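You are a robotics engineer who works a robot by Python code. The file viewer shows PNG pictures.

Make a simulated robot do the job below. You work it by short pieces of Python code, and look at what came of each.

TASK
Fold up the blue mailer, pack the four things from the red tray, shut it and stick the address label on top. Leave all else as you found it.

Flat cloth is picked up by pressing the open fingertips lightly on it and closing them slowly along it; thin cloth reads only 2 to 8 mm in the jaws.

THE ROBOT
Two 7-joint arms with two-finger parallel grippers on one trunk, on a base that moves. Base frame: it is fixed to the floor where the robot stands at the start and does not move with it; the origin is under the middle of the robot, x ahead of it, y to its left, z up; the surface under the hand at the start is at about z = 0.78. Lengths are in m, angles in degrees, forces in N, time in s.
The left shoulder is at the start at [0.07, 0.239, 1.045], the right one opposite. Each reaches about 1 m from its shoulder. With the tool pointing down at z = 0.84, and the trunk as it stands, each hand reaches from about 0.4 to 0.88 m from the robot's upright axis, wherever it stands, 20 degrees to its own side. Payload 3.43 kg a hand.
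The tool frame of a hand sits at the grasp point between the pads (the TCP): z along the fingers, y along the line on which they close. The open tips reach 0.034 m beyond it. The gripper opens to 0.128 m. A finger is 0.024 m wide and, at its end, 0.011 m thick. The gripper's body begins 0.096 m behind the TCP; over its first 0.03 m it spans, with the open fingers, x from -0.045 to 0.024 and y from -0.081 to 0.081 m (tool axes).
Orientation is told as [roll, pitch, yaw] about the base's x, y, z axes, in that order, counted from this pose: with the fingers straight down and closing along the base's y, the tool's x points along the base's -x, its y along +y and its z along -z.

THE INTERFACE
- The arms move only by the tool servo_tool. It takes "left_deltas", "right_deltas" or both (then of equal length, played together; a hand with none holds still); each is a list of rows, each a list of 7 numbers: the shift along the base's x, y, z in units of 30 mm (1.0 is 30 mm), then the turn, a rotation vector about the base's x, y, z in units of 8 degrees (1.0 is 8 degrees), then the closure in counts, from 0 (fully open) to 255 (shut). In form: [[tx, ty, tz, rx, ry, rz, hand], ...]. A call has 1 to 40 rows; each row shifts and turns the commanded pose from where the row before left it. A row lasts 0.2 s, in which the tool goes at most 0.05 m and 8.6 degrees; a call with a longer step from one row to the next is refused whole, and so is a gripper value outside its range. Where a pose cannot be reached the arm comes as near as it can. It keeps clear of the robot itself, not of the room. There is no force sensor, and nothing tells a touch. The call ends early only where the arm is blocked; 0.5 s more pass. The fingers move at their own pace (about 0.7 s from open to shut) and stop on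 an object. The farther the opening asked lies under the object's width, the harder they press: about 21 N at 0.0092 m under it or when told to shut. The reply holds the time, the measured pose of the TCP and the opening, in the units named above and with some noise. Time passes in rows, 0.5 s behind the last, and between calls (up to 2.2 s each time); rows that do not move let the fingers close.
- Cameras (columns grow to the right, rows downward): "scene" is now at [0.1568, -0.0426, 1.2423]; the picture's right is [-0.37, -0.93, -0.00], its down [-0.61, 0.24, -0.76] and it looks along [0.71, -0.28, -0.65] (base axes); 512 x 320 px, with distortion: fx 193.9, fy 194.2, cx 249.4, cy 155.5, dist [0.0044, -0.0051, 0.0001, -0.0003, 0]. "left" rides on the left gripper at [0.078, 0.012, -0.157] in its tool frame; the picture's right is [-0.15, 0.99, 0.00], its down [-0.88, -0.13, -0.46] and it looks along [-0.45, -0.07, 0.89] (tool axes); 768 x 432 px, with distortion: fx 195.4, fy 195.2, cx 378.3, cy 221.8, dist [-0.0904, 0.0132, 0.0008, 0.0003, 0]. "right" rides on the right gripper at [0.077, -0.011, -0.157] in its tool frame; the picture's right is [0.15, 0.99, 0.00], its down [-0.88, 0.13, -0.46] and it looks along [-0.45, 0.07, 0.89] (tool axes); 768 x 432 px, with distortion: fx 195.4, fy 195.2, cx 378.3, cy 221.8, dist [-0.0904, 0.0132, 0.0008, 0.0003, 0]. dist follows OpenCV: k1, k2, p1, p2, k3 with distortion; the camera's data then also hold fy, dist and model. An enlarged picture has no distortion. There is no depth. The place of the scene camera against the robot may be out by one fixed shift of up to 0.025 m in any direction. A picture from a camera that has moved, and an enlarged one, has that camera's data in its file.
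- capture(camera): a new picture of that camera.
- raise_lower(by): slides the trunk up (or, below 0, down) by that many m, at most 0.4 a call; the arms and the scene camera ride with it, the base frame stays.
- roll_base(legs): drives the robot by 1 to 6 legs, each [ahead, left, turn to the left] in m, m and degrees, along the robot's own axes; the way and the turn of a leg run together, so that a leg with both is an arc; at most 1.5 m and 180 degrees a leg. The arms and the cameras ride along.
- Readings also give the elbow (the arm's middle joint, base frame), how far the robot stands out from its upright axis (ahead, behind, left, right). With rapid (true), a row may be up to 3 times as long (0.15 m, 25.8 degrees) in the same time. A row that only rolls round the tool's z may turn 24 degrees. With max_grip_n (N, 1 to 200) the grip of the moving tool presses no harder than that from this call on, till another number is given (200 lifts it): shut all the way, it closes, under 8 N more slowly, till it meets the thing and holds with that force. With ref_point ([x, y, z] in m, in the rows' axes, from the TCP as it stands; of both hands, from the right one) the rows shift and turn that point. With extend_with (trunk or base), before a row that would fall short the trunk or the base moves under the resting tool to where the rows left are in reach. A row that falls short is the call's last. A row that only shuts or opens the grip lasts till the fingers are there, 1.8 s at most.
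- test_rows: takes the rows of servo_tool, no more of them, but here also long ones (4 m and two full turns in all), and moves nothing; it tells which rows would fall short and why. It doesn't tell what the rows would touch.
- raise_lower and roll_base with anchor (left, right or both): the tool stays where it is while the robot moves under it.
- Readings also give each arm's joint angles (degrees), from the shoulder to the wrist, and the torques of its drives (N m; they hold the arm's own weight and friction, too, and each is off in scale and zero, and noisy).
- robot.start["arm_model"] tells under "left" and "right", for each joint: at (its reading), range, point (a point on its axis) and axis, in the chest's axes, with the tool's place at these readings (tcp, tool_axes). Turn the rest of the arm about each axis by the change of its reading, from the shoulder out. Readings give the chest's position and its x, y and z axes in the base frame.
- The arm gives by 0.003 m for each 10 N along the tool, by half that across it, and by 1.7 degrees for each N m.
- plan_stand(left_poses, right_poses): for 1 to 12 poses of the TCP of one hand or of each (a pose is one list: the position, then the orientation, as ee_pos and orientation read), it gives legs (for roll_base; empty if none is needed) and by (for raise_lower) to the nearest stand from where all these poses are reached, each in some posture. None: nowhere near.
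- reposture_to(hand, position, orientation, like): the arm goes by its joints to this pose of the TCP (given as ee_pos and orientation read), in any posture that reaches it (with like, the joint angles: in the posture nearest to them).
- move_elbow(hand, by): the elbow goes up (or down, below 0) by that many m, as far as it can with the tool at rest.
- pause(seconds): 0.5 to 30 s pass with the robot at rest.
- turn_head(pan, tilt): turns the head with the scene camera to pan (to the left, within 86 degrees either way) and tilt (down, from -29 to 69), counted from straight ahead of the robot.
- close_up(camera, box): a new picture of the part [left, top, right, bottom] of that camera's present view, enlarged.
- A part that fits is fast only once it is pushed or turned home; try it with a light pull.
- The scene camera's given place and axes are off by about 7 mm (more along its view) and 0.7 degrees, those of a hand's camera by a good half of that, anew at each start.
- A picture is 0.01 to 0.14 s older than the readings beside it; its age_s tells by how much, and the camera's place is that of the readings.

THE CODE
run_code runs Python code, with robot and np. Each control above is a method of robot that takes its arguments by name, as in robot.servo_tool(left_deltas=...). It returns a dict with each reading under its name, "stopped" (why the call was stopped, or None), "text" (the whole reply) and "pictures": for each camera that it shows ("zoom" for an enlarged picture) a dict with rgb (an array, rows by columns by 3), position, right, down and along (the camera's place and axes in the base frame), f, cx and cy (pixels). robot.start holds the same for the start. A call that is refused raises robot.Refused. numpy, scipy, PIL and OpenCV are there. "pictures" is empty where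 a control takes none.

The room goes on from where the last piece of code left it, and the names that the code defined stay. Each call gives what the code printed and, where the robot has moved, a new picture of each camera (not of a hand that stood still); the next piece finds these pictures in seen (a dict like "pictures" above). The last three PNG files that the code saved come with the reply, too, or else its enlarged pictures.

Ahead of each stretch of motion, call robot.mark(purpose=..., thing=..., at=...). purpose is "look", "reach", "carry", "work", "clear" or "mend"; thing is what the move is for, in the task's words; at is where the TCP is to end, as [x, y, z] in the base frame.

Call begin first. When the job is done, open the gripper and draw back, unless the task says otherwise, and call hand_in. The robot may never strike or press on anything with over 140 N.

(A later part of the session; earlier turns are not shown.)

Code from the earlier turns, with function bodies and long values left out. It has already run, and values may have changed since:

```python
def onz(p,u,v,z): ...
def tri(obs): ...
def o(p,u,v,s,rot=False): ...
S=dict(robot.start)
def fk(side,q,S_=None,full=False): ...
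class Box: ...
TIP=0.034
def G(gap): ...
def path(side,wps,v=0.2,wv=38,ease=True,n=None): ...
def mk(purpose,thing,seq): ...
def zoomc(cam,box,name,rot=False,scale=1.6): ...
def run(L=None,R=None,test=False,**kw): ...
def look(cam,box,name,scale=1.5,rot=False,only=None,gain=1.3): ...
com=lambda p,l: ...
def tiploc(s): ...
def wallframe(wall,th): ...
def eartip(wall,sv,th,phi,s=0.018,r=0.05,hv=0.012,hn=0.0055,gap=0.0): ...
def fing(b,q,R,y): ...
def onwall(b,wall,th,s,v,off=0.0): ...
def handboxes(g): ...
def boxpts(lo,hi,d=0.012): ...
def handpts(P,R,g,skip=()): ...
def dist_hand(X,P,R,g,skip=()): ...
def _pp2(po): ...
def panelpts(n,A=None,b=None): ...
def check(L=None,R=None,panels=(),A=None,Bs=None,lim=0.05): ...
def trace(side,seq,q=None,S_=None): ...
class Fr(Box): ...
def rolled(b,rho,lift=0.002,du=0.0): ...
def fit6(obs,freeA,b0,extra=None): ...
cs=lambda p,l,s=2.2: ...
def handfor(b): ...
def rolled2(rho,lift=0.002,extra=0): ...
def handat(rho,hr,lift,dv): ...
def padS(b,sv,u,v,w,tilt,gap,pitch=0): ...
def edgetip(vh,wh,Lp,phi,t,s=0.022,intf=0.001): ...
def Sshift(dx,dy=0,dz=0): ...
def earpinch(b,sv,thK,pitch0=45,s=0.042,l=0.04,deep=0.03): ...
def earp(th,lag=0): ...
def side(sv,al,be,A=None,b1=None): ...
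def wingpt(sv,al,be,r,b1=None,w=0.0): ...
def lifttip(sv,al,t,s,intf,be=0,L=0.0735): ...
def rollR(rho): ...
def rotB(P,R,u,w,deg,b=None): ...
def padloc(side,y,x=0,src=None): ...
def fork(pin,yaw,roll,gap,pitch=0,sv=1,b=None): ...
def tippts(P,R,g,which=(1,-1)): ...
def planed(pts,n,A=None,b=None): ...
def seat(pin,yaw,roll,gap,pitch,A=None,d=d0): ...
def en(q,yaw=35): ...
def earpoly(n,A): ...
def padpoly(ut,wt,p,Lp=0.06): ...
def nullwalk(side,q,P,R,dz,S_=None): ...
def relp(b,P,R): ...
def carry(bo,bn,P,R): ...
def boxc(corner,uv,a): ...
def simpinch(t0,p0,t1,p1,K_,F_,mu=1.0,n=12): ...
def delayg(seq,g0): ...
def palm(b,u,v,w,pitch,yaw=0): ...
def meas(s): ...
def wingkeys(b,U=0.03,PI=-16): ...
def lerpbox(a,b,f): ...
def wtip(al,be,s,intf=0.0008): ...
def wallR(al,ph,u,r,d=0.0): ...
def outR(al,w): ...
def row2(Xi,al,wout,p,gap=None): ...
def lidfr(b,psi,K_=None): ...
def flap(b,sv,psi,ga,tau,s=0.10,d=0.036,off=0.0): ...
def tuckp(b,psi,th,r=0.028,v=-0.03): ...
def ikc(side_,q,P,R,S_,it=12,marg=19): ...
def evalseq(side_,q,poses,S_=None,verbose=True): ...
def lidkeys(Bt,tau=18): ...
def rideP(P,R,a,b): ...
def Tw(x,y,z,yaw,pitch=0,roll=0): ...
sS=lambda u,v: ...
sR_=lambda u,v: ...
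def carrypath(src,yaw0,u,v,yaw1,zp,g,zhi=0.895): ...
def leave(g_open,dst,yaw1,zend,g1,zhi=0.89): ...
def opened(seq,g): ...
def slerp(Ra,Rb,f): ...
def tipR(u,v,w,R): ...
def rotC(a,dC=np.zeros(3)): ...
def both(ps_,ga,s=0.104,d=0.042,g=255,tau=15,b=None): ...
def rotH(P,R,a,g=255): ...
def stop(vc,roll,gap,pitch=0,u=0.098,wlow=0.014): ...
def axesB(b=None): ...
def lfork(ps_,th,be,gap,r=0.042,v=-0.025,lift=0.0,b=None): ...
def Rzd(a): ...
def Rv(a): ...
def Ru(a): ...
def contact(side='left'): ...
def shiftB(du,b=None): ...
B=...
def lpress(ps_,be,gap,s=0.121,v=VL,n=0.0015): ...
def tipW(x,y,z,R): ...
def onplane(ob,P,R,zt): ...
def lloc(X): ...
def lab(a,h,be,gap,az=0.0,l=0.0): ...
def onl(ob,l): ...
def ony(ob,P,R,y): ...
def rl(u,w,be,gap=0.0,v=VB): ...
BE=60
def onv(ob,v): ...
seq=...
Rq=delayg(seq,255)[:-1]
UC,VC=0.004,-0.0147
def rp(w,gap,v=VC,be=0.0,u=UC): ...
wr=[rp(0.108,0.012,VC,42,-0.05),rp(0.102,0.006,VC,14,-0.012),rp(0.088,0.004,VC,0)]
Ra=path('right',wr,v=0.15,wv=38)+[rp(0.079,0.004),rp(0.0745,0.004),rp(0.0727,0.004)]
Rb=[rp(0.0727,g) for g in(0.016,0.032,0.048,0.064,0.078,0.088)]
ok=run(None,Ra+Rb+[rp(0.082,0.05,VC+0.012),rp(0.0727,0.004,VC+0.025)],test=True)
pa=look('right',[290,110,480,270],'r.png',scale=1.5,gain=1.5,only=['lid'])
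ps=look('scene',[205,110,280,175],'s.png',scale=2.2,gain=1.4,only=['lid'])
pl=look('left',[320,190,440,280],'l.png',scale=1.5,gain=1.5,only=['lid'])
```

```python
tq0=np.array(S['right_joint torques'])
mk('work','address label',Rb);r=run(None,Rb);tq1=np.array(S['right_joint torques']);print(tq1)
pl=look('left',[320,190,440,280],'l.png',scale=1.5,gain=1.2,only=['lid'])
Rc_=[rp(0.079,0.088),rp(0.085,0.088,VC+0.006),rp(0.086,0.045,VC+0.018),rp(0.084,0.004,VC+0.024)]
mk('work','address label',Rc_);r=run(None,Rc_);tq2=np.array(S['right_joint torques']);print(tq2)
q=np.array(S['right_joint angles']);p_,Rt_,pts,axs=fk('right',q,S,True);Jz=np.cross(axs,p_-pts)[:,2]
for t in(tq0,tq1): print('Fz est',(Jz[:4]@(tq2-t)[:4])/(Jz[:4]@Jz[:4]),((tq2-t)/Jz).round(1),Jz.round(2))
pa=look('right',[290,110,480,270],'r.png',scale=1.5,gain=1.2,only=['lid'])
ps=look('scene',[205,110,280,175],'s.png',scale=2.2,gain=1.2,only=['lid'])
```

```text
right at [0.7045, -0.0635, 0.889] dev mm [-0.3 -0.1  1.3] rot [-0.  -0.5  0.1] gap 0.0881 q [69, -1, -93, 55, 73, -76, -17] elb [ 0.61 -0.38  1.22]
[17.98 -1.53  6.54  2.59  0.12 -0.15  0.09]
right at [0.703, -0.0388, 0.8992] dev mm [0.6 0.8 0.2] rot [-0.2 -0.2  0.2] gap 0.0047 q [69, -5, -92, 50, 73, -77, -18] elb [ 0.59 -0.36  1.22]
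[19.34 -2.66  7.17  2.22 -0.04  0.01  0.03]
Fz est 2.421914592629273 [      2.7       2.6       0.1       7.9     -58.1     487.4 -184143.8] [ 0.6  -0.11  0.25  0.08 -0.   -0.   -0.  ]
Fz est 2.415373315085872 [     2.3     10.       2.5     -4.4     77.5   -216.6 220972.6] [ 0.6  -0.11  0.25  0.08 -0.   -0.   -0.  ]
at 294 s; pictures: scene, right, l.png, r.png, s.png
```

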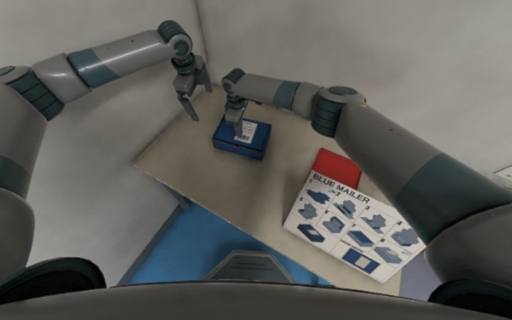

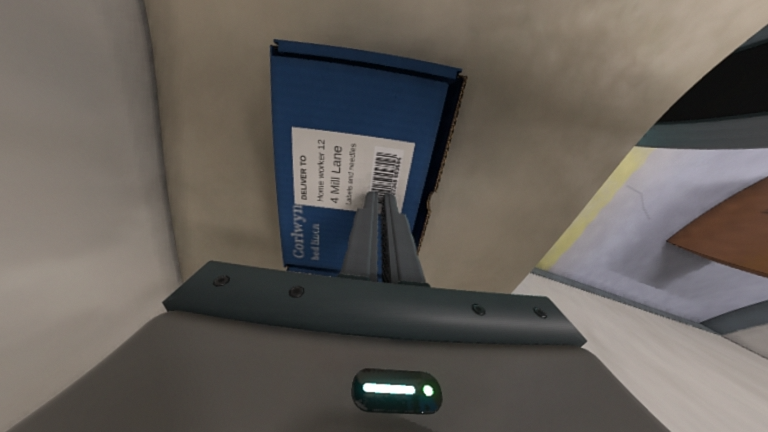

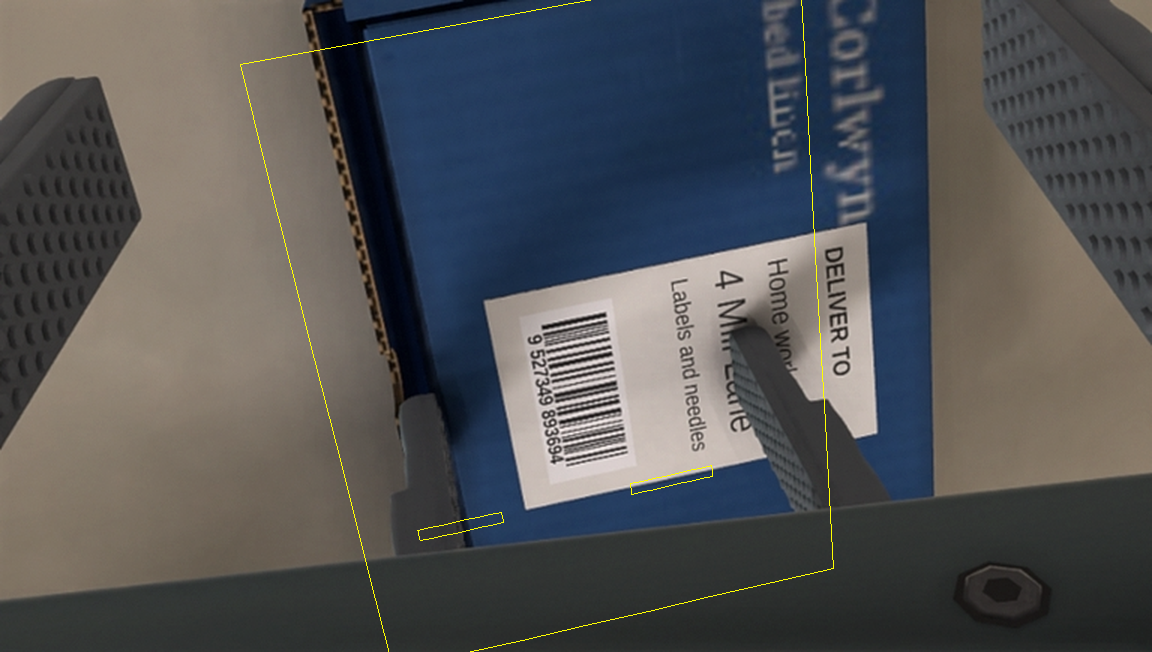

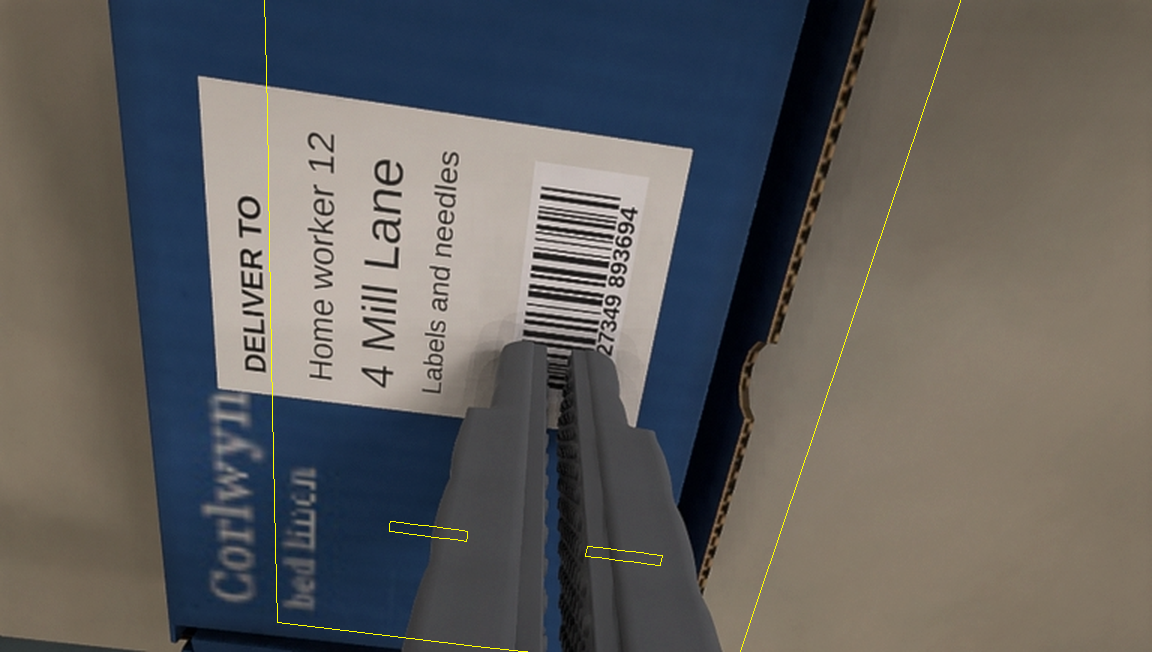

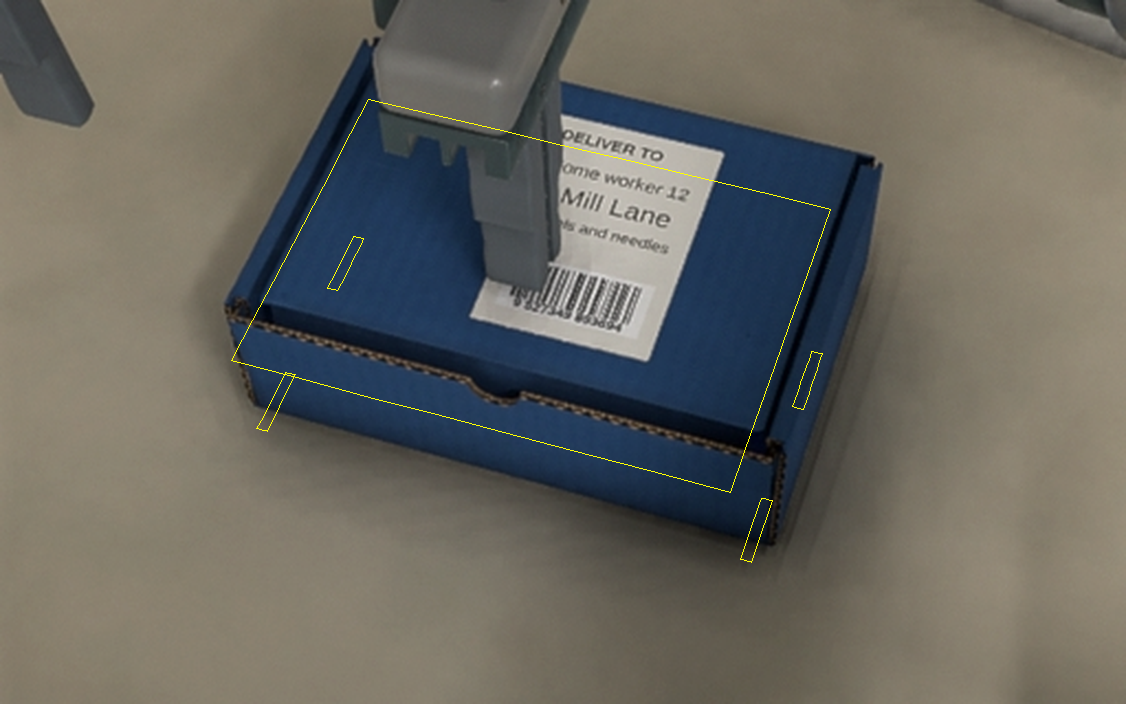

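```python
pl=look('left',[320,170,470,280],'l.png',scale=1.5,gain=1.2,only=['lid'])
C_={}
for n,ob in(('far R',[o(pa,198,76,1.5),o(ps,724,152,2.2)]),('near R',[o(pa,692,149,1.5),o(ps,650,360,2.2)])):
    X,e=tri(ob);C_[n]=X;print(n,B.loc(X).round(4),np.round(e,4))
for n,a in(('far R',(198,76)),('near R',(692,149)),('far L',(218,388))):
    print(n,[B.loc(onz(*o(pa,*a,1.5),B.P(0,0,w)[2])).round(4) for w in(0.073,0.076)])
```

```text
far R [ 0.0953 -0.0523  0.0756] [0.0016 0.0016]
near R [-0.0192 -0.0543  0.074 ] [0.0023 0.0023]
far R [array([ 0.0958, -0.0506,  0.073 ]), array([ 0.0946, -0.0508,  0.076 ])]
near R [array([-0.0199, -0.0519,  0.073 ]), array([-0.0193, -0.0521,  0.076 ])]
far L [array([0.0952, 0.0268, 0.073 ]), array([0.0939, 0.0254, 0.076 ])]
at 294 s; pictures: l.png
```

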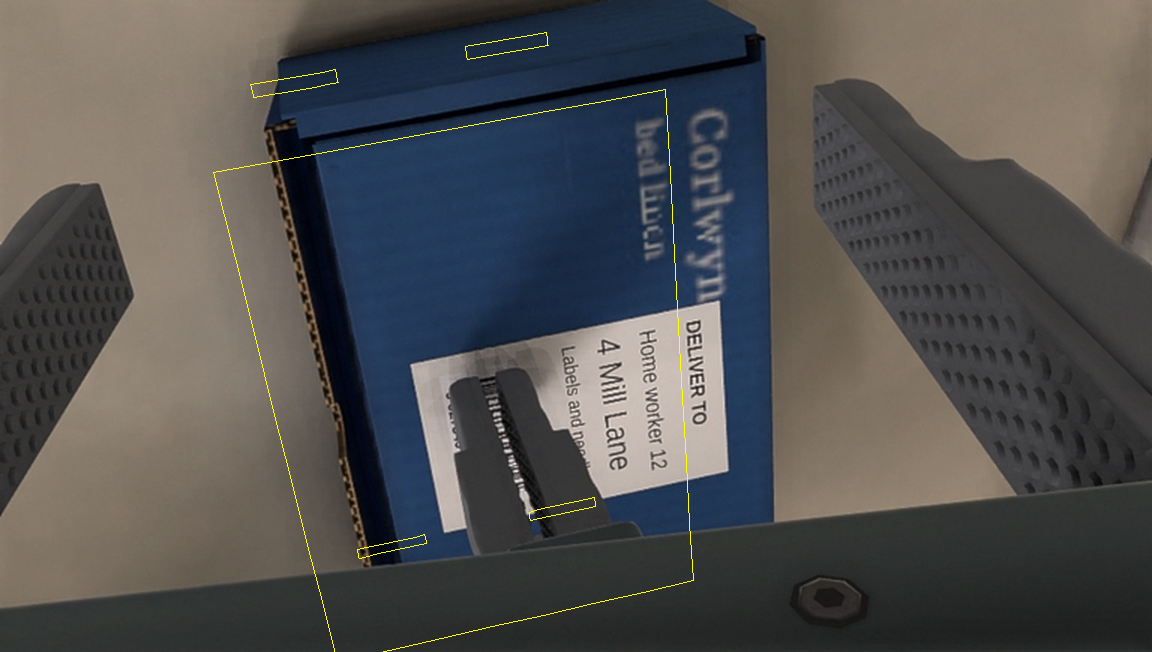

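```python
eu,ev,ew=axesB()
c_=B.P(0.0335,0.001,0);B=Box(c_[0],c_[1],B.a+0.3);eu,ev,ew=axesB()
be=1.3;WP=0.0712
def press(v,gap): return [rp(0.079,gap,v,be),rp(0.0735,gap,v,be),rp(WP,gap,v,be),rp(WP,gap,v,be),rp(0.078,gap,v,be)]
vl,vc,vr=VC+0.0235,VC,VC-0.0235
Rq=[rp(0.085,0.04,vl,0.5,-0.016),rp(0.085,0.08,vl,be,0.002)]+press(vl,0.08)+[rp(0.085,0.08,vl-0.008,be),rp(0.085,0.03,vc+0.002,be)]+press(vc,0.03)+[rp(0.085,0.03,vc-0.008,be),rp(0.085,0.08,vr+0.002,be)]+press(vr,0.08)[:-1]
check(None,Rq,lim=0.1)
if run(None,Rq,test=True):
    mk('work','address label',Rq);r=run(None,Rq);print(B.loc(meas('right')[0]+meas('right')[1][:,2]*TIP),S['right_joint torques'])
pa=look('right',[290,110,480,270],'r.png',scale=1.5,gain=1.2,only=['lid'])
ps=look('scene',[205,105,285,175],'s.png',scale=2.2,gain=1.2,only=['lid'])
pl=look('left',[320,170,470,280],'l.png',scale=1.5,gain=1.2,only=['lid'])
```

```text
{'L-R': (0.05, 0, 'flange')}
 pred right [ 69.   1. -92.  52.  73. -75. -21.] elb [ 0.61 -0.39  1.22] min wall,card [0.321 0.143] err 0.0
20 rows: every row is in reach
right at [0.7396, -0.0812, 0.889] dev mm [-0.2  1.3  2.8] rot [ 0.  -0.   0.1] gap 0.0801 q [69, 0, -92, 52, 73, -75, -21] elb [ 0.61 -0.39  1.22]
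[ 0.00390527 -0.03683903  0.07400875] [17.15, -0.69, 6.39, 2.01, -0.06, -0.38, 0.11]
at 298 s; pictures: scene, right, r.png, s.png, l.png
```

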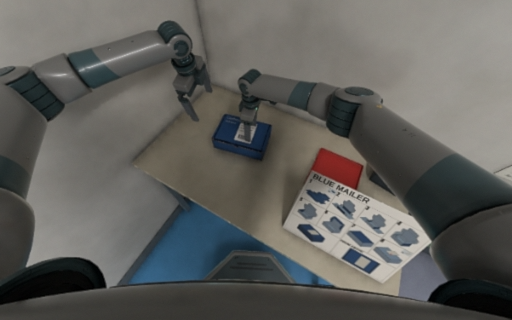

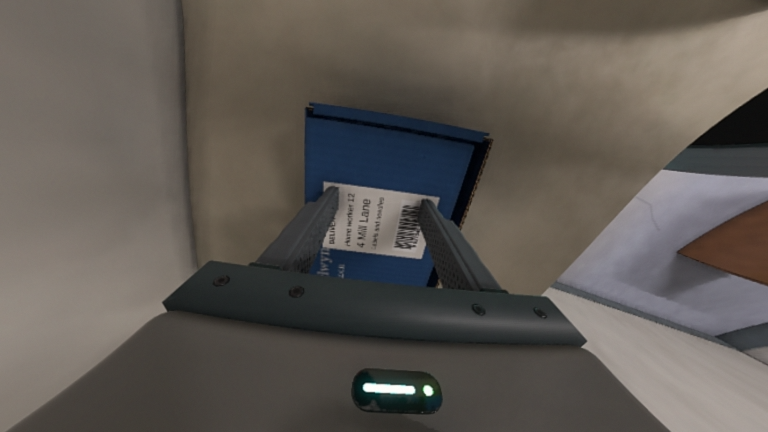

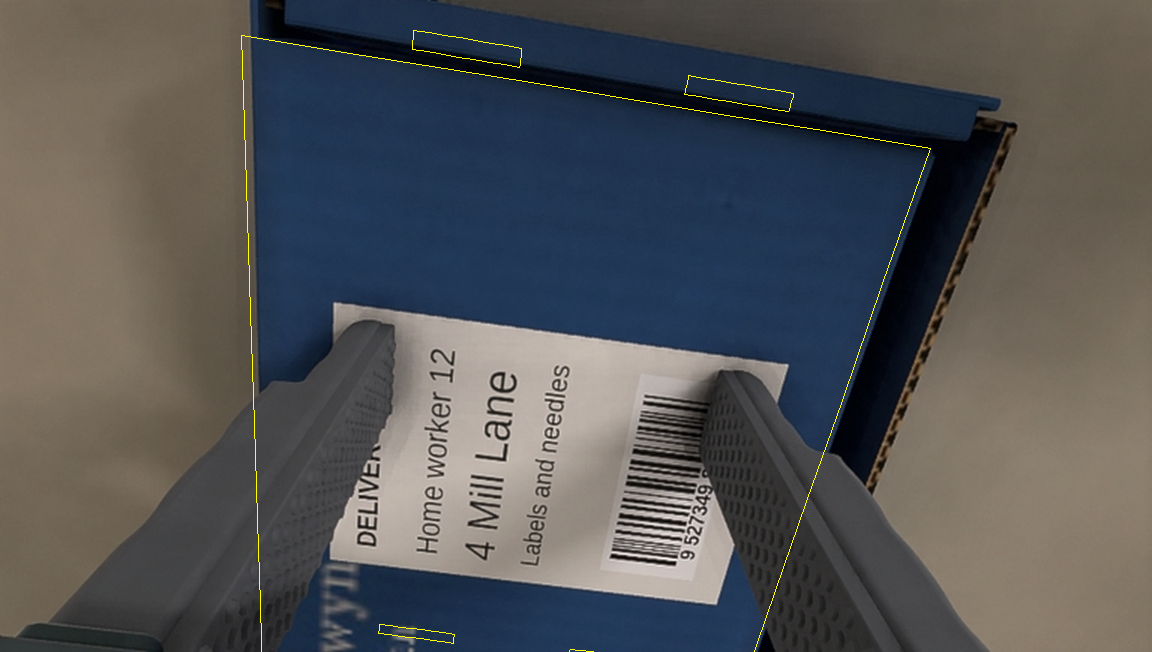

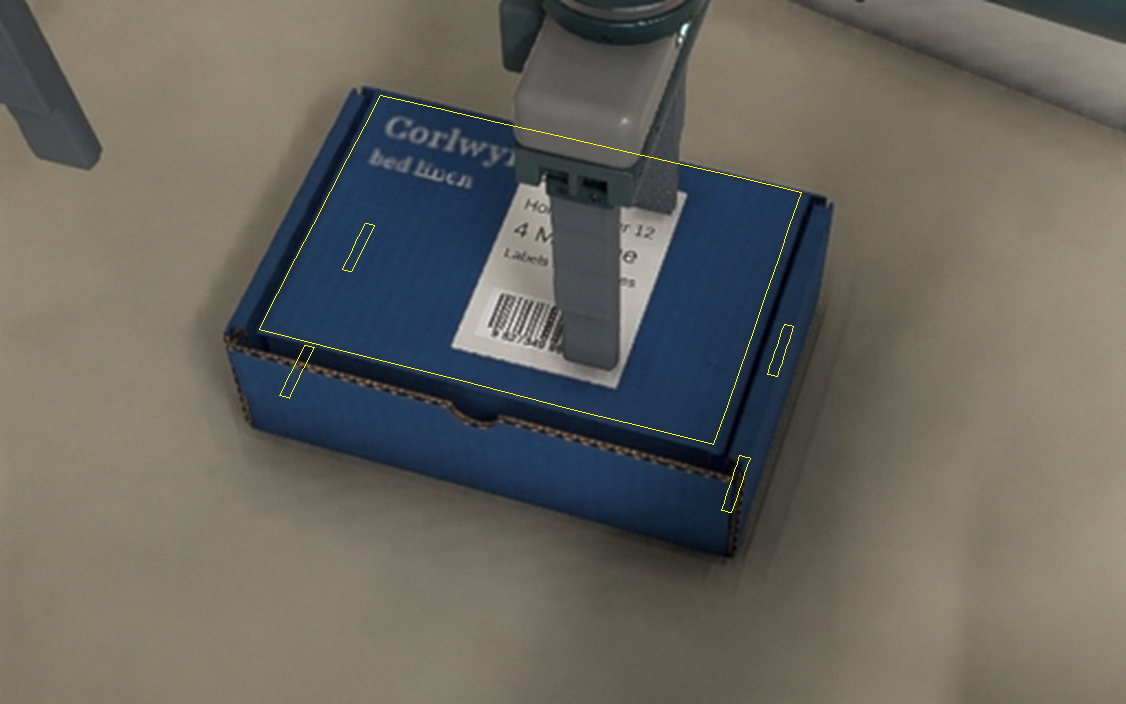

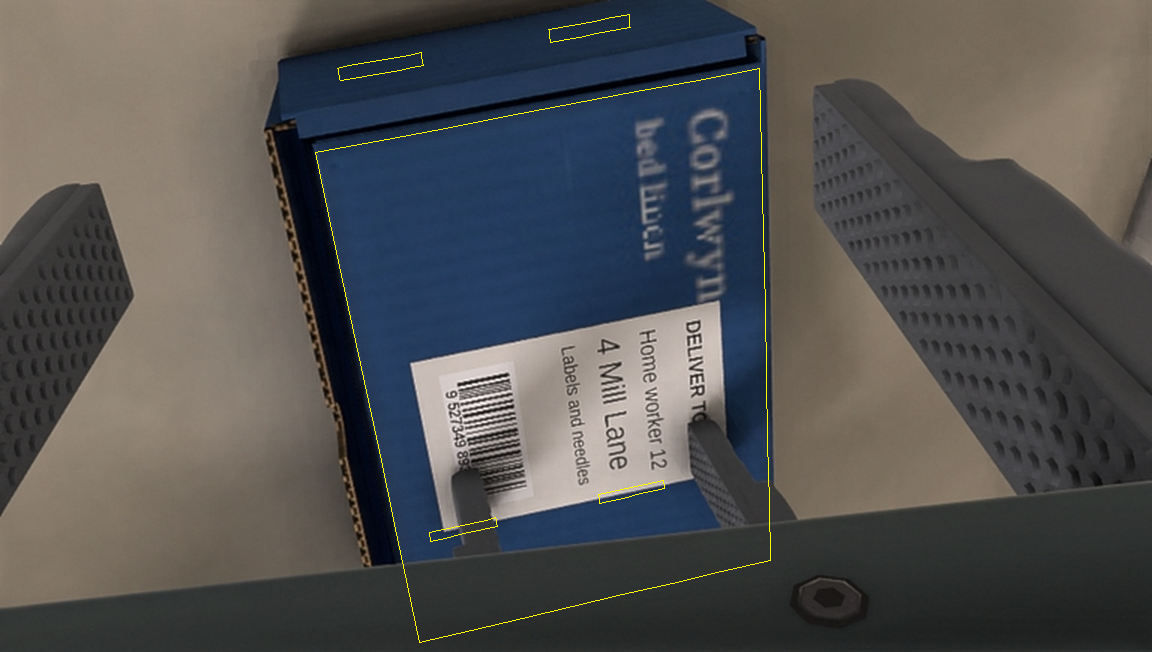

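```python
wr=[rp(0.10,0.08,vr,be),rp(0.17,0.128,vr-0.04,4,-0.01),rp(0.25,0.128,-0.16,8,-0.03)]
Rq=path('right',wr,v=0.18)
check(None,Rq,lim=0.1)
if run(None,Rq,test=True):
    mk('clear','blue mailer',Rq);r=run(None,Rq)
pa=zoomc('right',[300,130,480,285],'r.png',scale=1.5)
ps=zoomc('scene',[205,105,285,175],'s.png',scale=2.2)
pw=zoomc('scene',[120,70,512,320],'w.png',scale=2.2)
```

```text
{'L-R': (0.097, 0, 'flange')}
 pred right [ 82.  24. -89.  98.  74. -88.  -1.] elb [ 0.67 -0.55  1.32] min wall,card [0.367 0.155] err 0.0
8 rows: every row is in reach
right at [0.7169, -0.2084, 1.0649] dev mm [ 2.1 -0.8  0.2] rot [ 0.2 -0.1  0.2] gap 0.128 q [82, 24, -90, 98, 74, -87, -1] elb [ 0.67 -0.55  1.32]
at 300 s; pictures: scene, right, r.png, s.png, w.png
```

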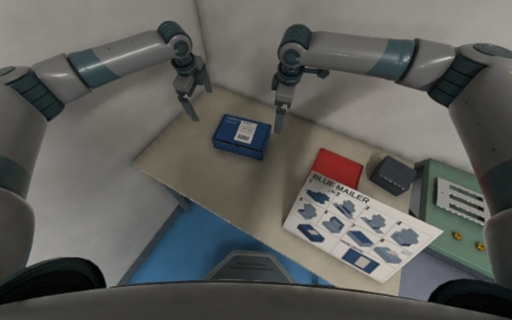

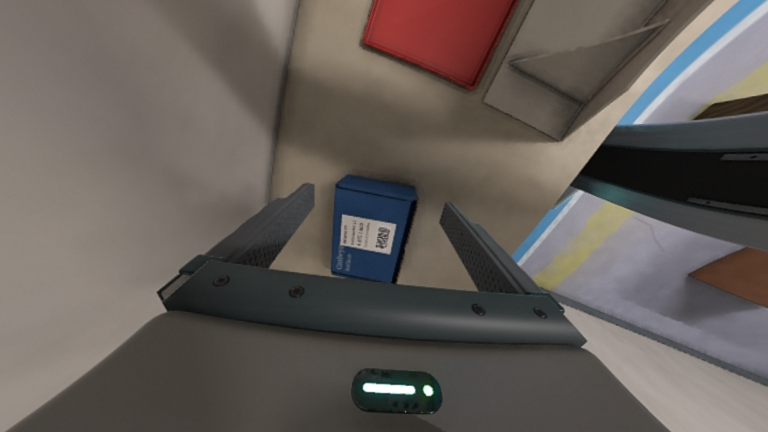

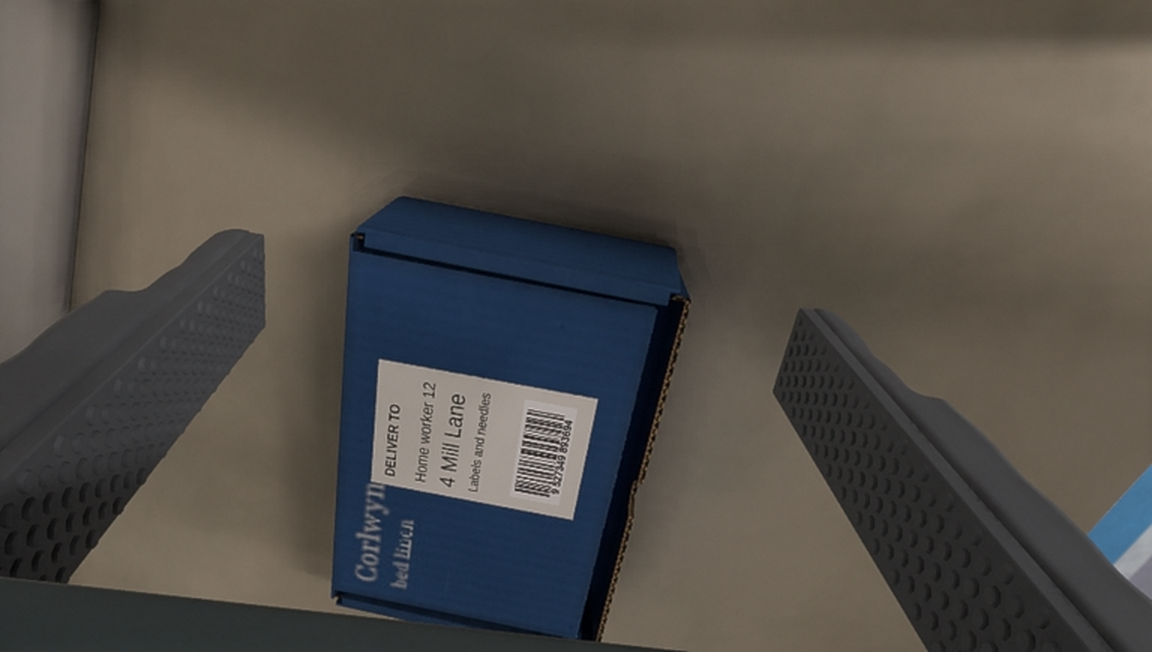

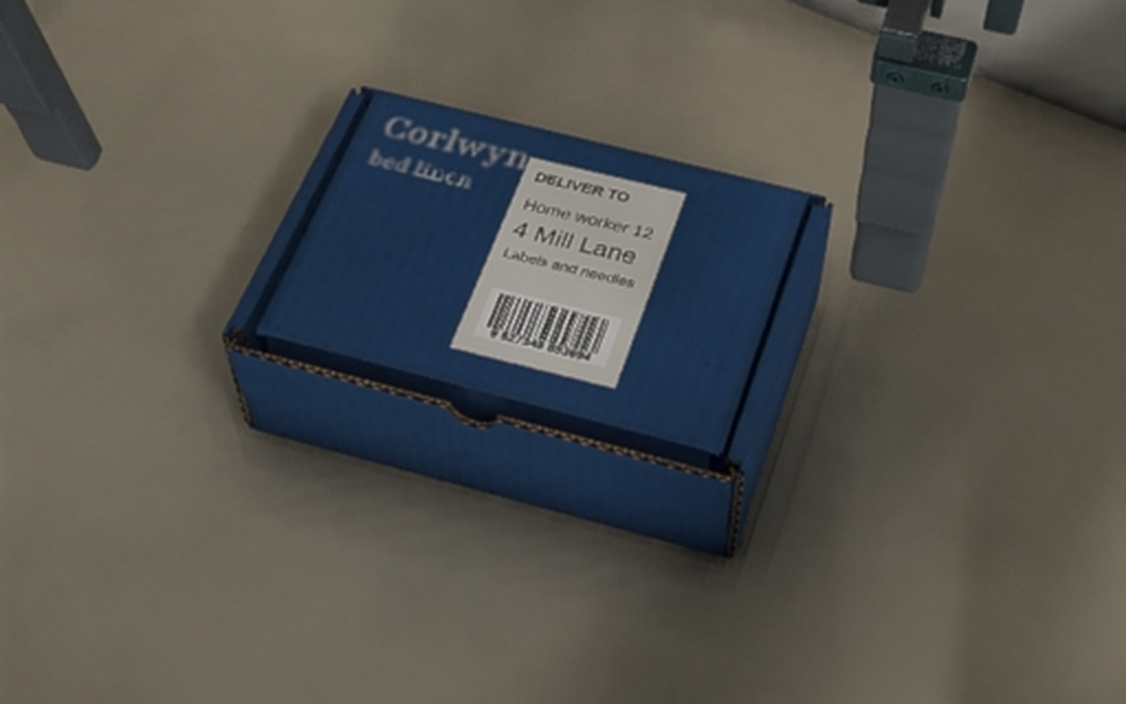

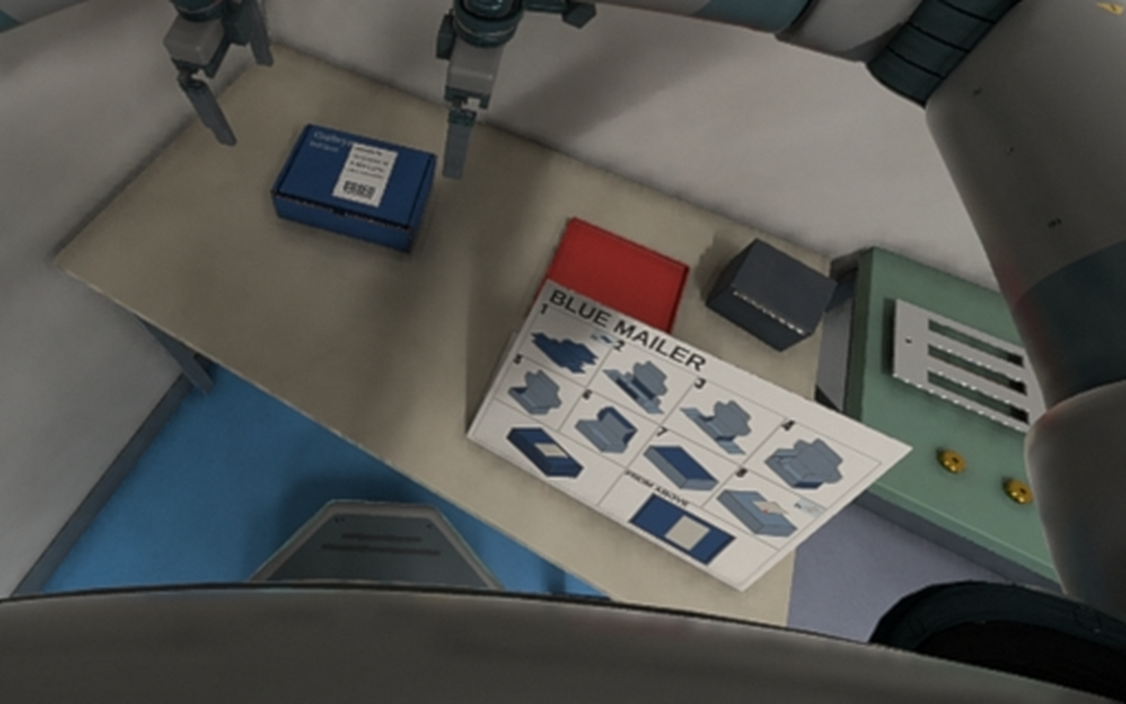

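Request:
hand_in()

```text
Handed in.
```

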